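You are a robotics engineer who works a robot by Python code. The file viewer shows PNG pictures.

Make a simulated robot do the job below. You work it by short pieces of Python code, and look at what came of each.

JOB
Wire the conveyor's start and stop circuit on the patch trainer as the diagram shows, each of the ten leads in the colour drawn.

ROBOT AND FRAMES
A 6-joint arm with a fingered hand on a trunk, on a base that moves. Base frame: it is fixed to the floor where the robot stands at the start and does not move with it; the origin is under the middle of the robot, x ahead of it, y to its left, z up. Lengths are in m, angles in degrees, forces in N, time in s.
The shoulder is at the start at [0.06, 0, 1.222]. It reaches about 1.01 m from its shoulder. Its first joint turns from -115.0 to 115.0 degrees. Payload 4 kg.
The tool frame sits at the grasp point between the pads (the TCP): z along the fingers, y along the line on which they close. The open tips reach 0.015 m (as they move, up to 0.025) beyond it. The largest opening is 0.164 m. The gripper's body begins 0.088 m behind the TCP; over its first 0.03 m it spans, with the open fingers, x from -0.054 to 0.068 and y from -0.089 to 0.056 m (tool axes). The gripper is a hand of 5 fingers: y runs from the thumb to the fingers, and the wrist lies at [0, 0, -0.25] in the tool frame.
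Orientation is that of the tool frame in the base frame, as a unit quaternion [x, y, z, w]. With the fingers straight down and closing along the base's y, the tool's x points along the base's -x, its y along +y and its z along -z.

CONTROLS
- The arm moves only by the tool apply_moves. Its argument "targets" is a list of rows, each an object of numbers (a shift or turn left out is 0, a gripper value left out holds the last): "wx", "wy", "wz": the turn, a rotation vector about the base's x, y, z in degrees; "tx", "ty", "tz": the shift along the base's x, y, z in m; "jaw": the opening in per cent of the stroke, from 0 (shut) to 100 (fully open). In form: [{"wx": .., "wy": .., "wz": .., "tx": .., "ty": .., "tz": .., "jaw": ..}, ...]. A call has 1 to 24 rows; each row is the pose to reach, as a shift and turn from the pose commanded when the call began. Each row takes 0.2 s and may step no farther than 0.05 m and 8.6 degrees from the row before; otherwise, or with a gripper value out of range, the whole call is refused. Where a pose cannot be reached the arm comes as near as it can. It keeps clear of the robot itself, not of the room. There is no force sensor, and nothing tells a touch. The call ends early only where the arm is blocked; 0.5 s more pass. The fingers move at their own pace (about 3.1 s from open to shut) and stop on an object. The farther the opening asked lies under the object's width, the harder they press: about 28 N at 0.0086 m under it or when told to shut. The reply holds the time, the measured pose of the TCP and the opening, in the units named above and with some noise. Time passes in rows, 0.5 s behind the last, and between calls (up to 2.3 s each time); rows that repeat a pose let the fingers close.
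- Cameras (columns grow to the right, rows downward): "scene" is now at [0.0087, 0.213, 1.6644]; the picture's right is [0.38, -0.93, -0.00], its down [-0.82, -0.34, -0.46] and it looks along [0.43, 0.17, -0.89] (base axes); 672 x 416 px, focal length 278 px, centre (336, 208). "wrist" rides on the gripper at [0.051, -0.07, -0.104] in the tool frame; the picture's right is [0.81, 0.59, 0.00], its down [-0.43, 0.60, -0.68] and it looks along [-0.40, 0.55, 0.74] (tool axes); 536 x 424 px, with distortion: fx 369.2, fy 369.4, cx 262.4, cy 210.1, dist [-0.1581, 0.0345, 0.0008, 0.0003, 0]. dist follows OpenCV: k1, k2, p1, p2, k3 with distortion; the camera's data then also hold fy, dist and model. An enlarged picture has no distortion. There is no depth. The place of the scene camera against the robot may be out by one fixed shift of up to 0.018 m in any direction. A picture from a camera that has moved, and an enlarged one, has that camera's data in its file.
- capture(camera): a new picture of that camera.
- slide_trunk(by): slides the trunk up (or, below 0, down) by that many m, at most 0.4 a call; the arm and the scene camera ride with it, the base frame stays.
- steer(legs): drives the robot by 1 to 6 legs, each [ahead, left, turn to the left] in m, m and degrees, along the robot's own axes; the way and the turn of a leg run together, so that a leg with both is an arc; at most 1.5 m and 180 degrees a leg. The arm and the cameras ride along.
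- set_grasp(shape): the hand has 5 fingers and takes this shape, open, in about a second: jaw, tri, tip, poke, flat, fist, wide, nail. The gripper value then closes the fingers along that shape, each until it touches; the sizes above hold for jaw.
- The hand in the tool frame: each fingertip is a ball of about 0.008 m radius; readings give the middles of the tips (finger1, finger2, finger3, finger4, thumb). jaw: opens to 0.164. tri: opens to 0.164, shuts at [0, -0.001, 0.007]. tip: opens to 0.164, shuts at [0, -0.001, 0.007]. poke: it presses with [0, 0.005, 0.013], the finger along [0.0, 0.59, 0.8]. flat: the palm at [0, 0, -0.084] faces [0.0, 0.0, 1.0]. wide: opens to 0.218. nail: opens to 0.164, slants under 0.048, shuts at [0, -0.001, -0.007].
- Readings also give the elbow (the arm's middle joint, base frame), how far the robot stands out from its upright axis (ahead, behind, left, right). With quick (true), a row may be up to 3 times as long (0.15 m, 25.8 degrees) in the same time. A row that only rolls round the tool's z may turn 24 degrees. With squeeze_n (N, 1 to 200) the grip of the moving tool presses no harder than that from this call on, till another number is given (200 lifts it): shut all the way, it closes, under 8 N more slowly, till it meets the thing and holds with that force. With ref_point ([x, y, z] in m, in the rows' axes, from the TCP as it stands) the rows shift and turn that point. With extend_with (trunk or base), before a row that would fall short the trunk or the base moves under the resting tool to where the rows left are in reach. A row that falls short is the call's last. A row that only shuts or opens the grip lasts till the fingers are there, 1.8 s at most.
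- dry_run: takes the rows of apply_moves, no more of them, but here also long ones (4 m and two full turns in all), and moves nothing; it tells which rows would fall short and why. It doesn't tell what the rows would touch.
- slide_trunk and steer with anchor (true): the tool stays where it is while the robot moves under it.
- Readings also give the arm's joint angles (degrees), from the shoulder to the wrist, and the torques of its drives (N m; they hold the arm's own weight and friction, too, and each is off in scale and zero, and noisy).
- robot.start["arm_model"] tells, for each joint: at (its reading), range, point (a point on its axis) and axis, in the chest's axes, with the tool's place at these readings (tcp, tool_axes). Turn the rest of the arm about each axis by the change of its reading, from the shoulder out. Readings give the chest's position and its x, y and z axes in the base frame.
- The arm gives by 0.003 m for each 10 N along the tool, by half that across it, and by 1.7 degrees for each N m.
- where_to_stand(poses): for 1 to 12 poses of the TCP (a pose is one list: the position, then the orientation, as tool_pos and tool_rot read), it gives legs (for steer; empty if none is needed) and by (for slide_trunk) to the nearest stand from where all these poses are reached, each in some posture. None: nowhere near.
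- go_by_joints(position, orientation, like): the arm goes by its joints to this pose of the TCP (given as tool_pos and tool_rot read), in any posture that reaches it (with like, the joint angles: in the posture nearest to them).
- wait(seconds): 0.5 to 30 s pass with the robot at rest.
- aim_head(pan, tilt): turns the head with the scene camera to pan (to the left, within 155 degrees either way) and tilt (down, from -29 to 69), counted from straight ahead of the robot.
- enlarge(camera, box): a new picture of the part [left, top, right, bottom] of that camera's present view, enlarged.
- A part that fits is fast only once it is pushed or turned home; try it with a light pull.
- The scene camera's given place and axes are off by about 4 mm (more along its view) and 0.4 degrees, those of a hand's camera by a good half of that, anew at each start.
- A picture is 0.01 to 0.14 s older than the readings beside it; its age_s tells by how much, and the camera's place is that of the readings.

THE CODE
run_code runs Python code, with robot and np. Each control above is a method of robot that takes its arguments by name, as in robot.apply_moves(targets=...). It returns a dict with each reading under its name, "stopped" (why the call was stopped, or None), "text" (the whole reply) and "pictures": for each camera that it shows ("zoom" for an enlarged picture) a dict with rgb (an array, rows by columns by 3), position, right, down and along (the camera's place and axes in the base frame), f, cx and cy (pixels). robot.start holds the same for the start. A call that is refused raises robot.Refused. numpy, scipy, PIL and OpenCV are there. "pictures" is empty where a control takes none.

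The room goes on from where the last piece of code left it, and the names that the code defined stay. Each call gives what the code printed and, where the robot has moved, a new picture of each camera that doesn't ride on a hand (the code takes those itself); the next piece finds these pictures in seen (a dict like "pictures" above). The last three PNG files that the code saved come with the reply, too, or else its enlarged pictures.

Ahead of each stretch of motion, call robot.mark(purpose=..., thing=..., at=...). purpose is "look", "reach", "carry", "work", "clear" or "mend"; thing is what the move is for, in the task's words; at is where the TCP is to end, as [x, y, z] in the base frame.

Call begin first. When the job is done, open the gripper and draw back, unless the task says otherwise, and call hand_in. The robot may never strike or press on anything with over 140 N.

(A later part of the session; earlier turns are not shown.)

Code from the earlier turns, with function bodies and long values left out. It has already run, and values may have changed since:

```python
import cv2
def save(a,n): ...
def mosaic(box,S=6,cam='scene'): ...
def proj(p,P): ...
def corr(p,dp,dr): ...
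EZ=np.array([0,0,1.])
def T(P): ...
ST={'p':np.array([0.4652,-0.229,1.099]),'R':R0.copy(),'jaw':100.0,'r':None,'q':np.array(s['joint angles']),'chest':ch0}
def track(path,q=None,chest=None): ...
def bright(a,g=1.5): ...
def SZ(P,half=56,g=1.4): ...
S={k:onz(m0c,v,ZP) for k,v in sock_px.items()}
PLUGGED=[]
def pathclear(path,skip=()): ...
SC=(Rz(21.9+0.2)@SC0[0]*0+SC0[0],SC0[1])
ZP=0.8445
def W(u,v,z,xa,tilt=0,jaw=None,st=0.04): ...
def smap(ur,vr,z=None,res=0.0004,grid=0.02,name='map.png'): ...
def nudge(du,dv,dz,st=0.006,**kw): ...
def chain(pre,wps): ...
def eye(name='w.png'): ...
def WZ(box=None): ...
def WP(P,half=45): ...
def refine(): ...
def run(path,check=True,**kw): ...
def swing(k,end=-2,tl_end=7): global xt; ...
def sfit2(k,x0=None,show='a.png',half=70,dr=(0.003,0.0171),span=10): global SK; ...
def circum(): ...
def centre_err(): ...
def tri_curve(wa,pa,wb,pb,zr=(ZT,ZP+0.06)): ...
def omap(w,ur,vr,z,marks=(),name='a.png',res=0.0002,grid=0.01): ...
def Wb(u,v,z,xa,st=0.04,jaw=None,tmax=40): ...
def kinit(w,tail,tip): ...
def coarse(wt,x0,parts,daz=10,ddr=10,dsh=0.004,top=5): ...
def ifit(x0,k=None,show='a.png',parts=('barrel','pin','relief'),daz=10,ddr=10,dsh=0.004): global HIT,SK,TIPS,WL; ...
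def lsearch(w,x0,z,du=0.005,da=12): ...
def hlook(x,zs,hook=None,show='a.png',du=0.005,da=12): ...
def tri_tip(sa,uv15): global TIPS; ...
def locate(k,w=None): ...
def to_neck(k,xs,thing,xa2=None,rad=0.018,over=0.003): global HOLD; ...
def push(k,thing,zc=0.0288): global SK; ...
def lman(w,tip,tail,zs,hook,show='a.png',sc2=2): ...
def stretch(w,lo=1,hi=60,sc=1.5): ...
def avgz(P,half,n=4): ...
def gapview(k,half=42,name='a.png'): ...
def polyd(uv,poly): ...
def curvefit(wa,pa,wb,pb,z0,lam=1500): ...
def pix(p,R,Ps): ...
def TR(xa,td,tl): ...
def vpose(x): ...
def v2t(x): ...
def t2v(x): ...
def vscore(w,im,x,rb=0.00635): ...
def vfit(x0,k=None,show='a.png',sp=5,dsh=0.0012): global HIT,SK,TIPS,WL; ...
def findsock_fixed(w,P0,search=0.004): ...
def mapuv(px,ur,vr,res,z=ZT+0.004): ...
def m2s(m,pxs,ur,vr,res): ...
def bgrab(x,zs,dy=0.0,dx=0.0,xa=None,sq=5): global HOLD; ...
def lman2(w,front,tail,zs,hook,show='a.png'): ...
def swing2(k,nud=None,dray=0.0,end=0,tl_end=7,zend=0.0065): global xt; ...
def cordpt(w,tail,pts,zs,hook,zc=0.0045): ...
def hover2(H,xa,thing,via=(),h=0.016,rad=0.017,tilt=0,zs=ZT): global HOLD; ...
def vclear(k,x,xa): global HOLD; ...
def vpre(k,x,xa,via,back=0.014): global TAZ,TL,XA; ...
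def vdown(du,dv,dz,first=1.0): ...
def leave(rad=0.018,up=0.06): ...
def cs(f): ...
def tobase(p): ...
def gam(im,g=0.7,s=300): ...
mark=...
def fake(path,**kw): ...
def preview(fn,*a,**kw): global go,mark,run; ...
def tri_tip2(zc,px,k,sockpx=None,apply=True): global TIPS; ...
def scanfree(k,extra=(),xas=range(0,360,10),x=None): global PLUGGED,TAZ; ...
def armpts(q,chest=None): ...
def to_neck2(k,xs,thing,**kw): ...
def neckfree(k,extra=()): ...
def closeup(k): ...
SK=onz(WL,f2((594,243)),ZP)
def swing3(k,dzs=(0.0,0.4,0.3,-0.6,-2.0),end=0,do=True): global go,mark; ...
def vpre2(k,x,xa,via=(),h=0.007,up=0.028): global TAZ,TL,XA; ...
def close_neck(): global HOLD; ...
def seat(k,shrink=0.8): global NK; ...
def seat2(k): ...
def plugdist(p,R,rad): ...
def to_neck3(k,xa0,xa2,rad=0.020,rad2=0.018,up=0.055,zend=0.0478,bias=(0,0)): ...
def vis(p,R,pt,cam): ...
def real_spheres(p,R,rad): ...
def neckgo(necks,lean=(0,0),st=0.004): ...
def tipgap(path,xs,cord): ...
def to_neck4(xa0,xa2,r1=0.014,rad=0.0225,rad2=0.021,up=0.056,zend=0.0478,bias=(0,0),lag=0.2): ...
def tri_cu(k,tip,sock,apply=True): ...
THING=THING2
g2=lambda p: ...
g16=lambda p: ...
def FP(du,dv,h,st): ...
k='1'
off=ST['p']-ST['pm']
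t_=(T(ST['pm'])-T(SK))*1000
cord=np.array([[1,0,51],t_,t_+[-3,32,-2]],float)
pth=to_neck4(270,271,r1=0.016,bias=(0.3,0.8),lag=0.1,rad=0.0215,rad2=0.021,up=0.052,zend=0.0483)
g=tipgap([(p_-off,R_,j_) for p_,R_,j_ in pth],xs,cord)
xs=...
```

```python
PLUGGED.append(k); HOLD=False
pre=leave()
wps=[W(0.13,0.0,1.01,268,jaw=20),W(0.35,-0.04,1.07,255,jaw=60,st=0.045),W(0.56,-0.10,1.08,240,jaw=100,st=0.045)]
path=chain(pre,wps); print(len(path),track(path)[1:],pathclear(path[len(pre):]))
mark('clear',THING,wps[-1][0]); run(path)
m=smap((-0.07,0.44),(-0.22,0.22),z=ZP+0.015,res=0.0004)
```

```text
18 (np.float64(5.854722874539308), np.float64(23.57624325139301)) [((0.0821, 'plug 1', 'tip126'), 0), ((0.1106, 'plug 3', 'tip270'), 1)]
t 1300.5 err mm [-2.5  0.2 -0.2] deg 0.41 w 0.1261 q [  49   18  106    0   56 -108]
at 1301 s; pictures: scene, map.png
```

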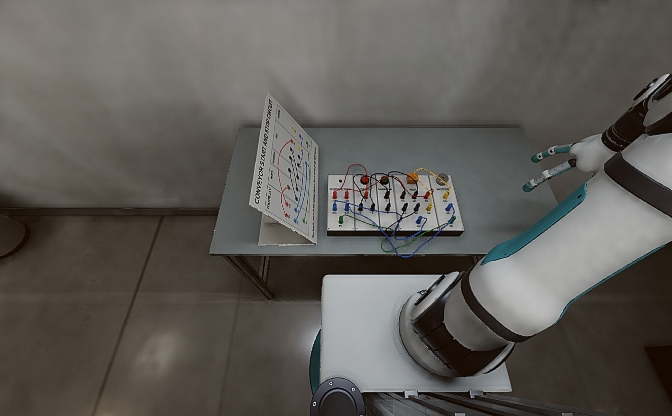

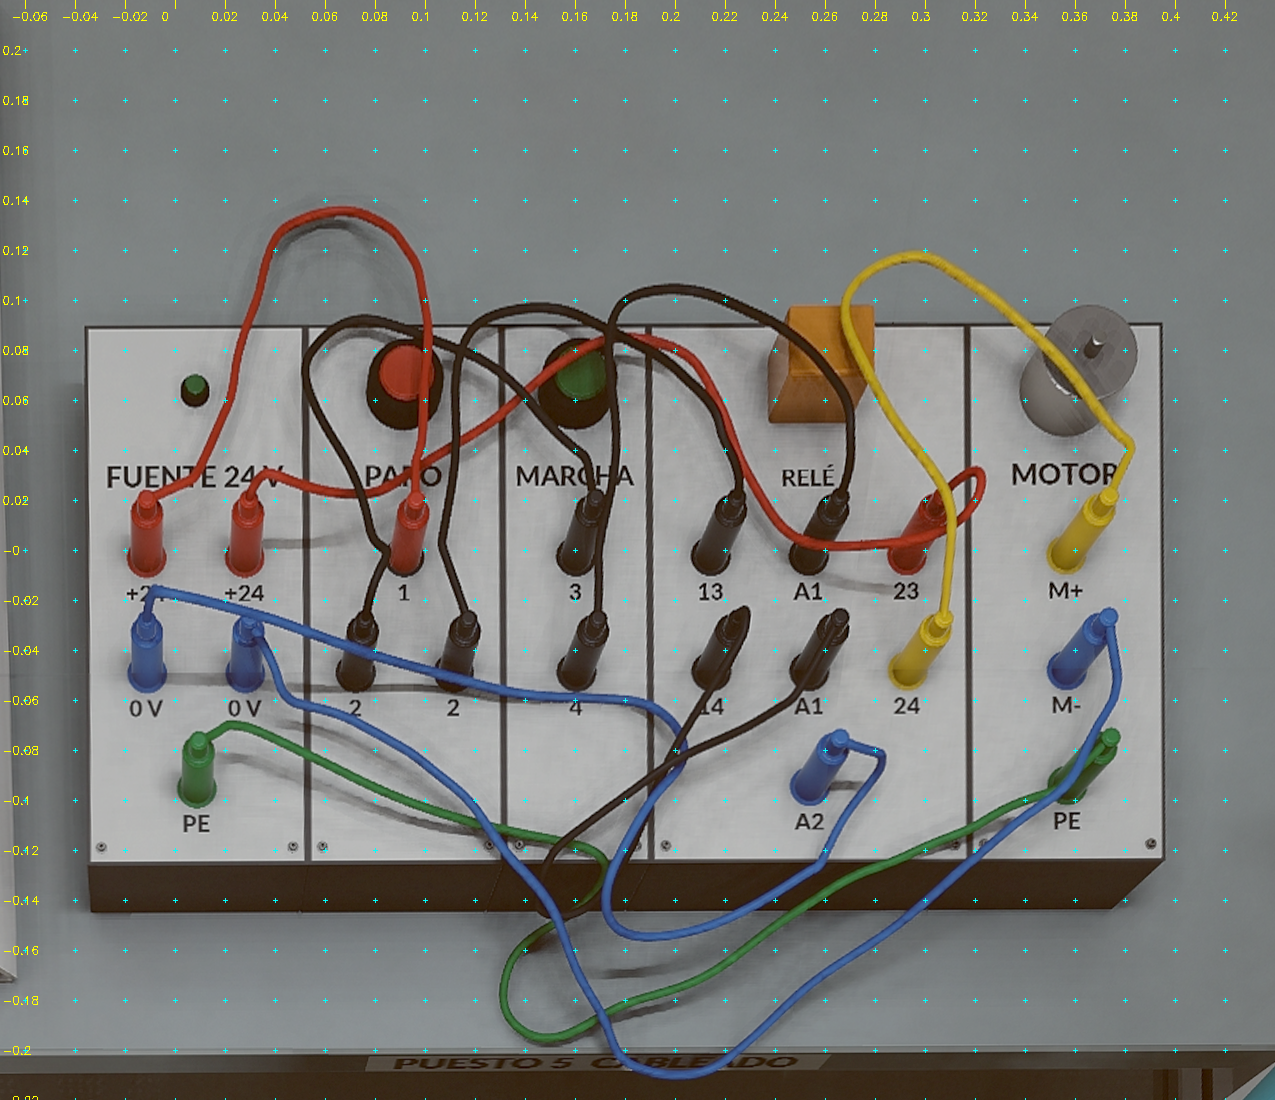

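```python
tiles=[]
names=['+24L','+24R','1','3','13','A1T','23','M+','0VL','0VR','2L','2R','4','14','A1B','24','M-','PEL','A2','PER']
for n_ in names:
    zs=[SZ(S[n_]+0.018*EZ,half=16) for i in range(2)]; zc=zs[0]; av=np.mean([z_['rgb'].astype(float) for z_ in zs],0)
    c0=np.round(proj(zc,S[n_]+0.018*EZ)).astype(int); x0,y0=c0[0]-75,c0[1]-100
    c_=av[y0:y0+200,x0:x0+150]; c_=np.clip((c_-c_.min())/(np.percentile(c_,92)-c_.min()),0,1)**0.62*255
    im=cv2.resize(c_.astype(np.uint8),None,fx=1.8,fy=1.8,interpolation=cv2.INTER_CUBIC)
    cv2.putText(im,n_,(4,20),cv2.FONT_HERSHEY_SIMPLEX,0.7,(255,0,255),2); tiles.append(im)
save(np.vstack([np.hstack(tiles[0:5]),np.hstack(tiles[5:10])]),'a.png'); save(np.vstack([np.hstack(tiles[10:15]),np.hstack(tiles[15:20])]),'b.png')
mc_=corr(mosaic([245.,88.,325.,245.]),*SC); print(mc_['rgb'].shape)
im=np.rot90(bright(mc_['rgb'],1.2),-1); save(cv2.resize(np.ascontiguousarray(im),None,fx=1400/im.shape[1],fy=1400/im.shape[1],interpolation=cv2.INTER_CUBIC),'c.png')
```

```text
(942, 480, 3)
at 1301 s; pictures: a.png, b.png, c.png
```

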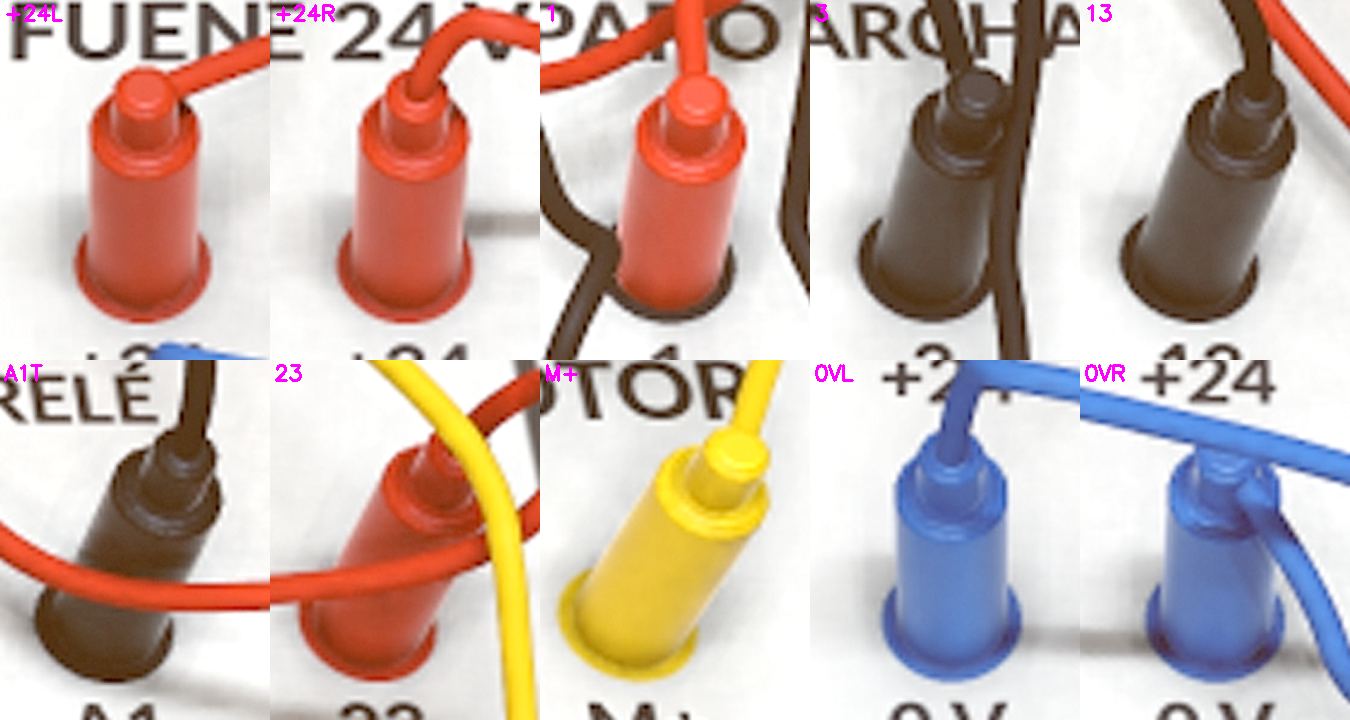

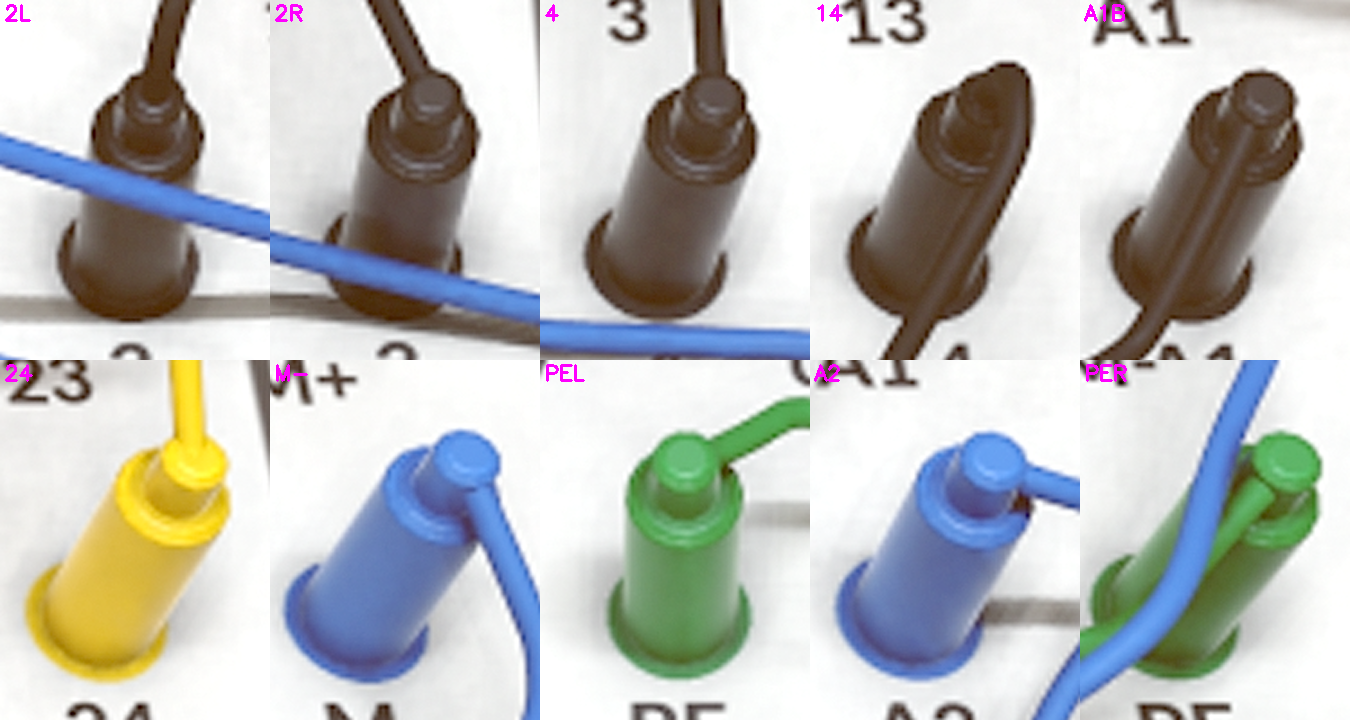

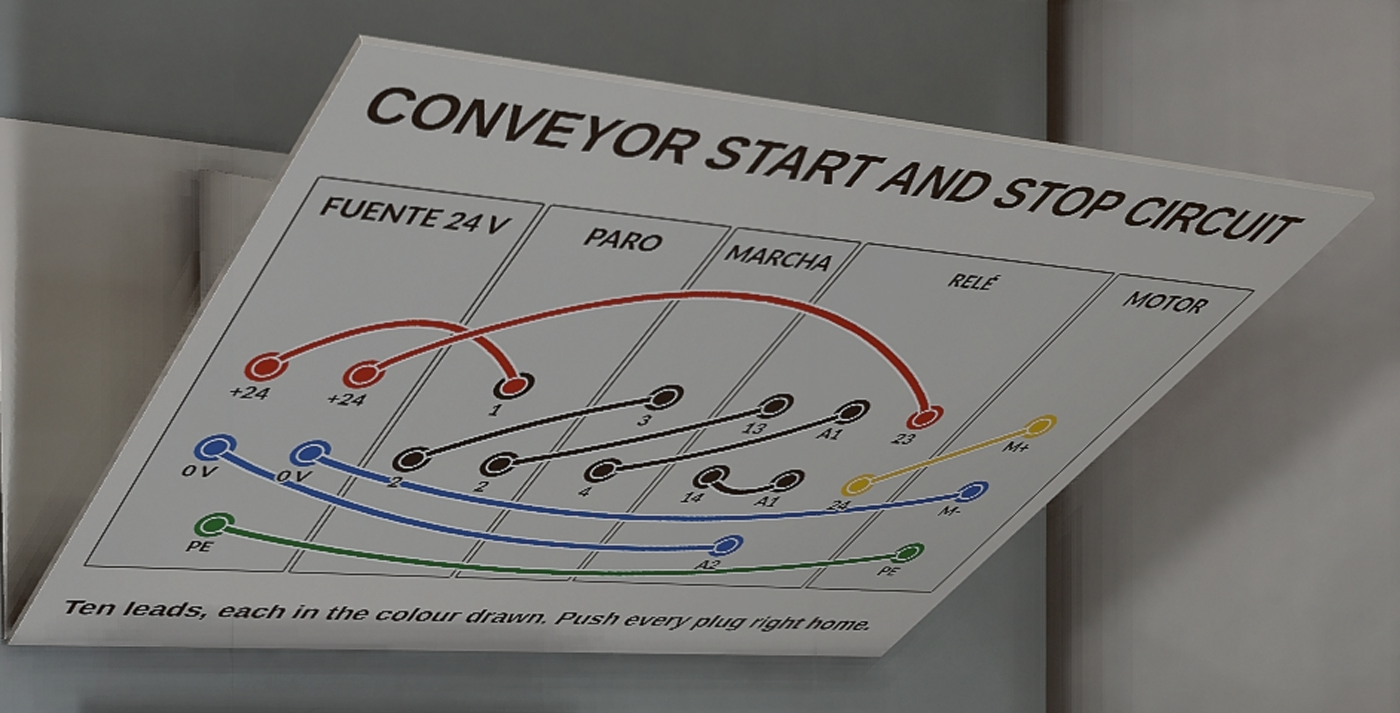

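Request:
hand_in()

```text
Handed in.
```

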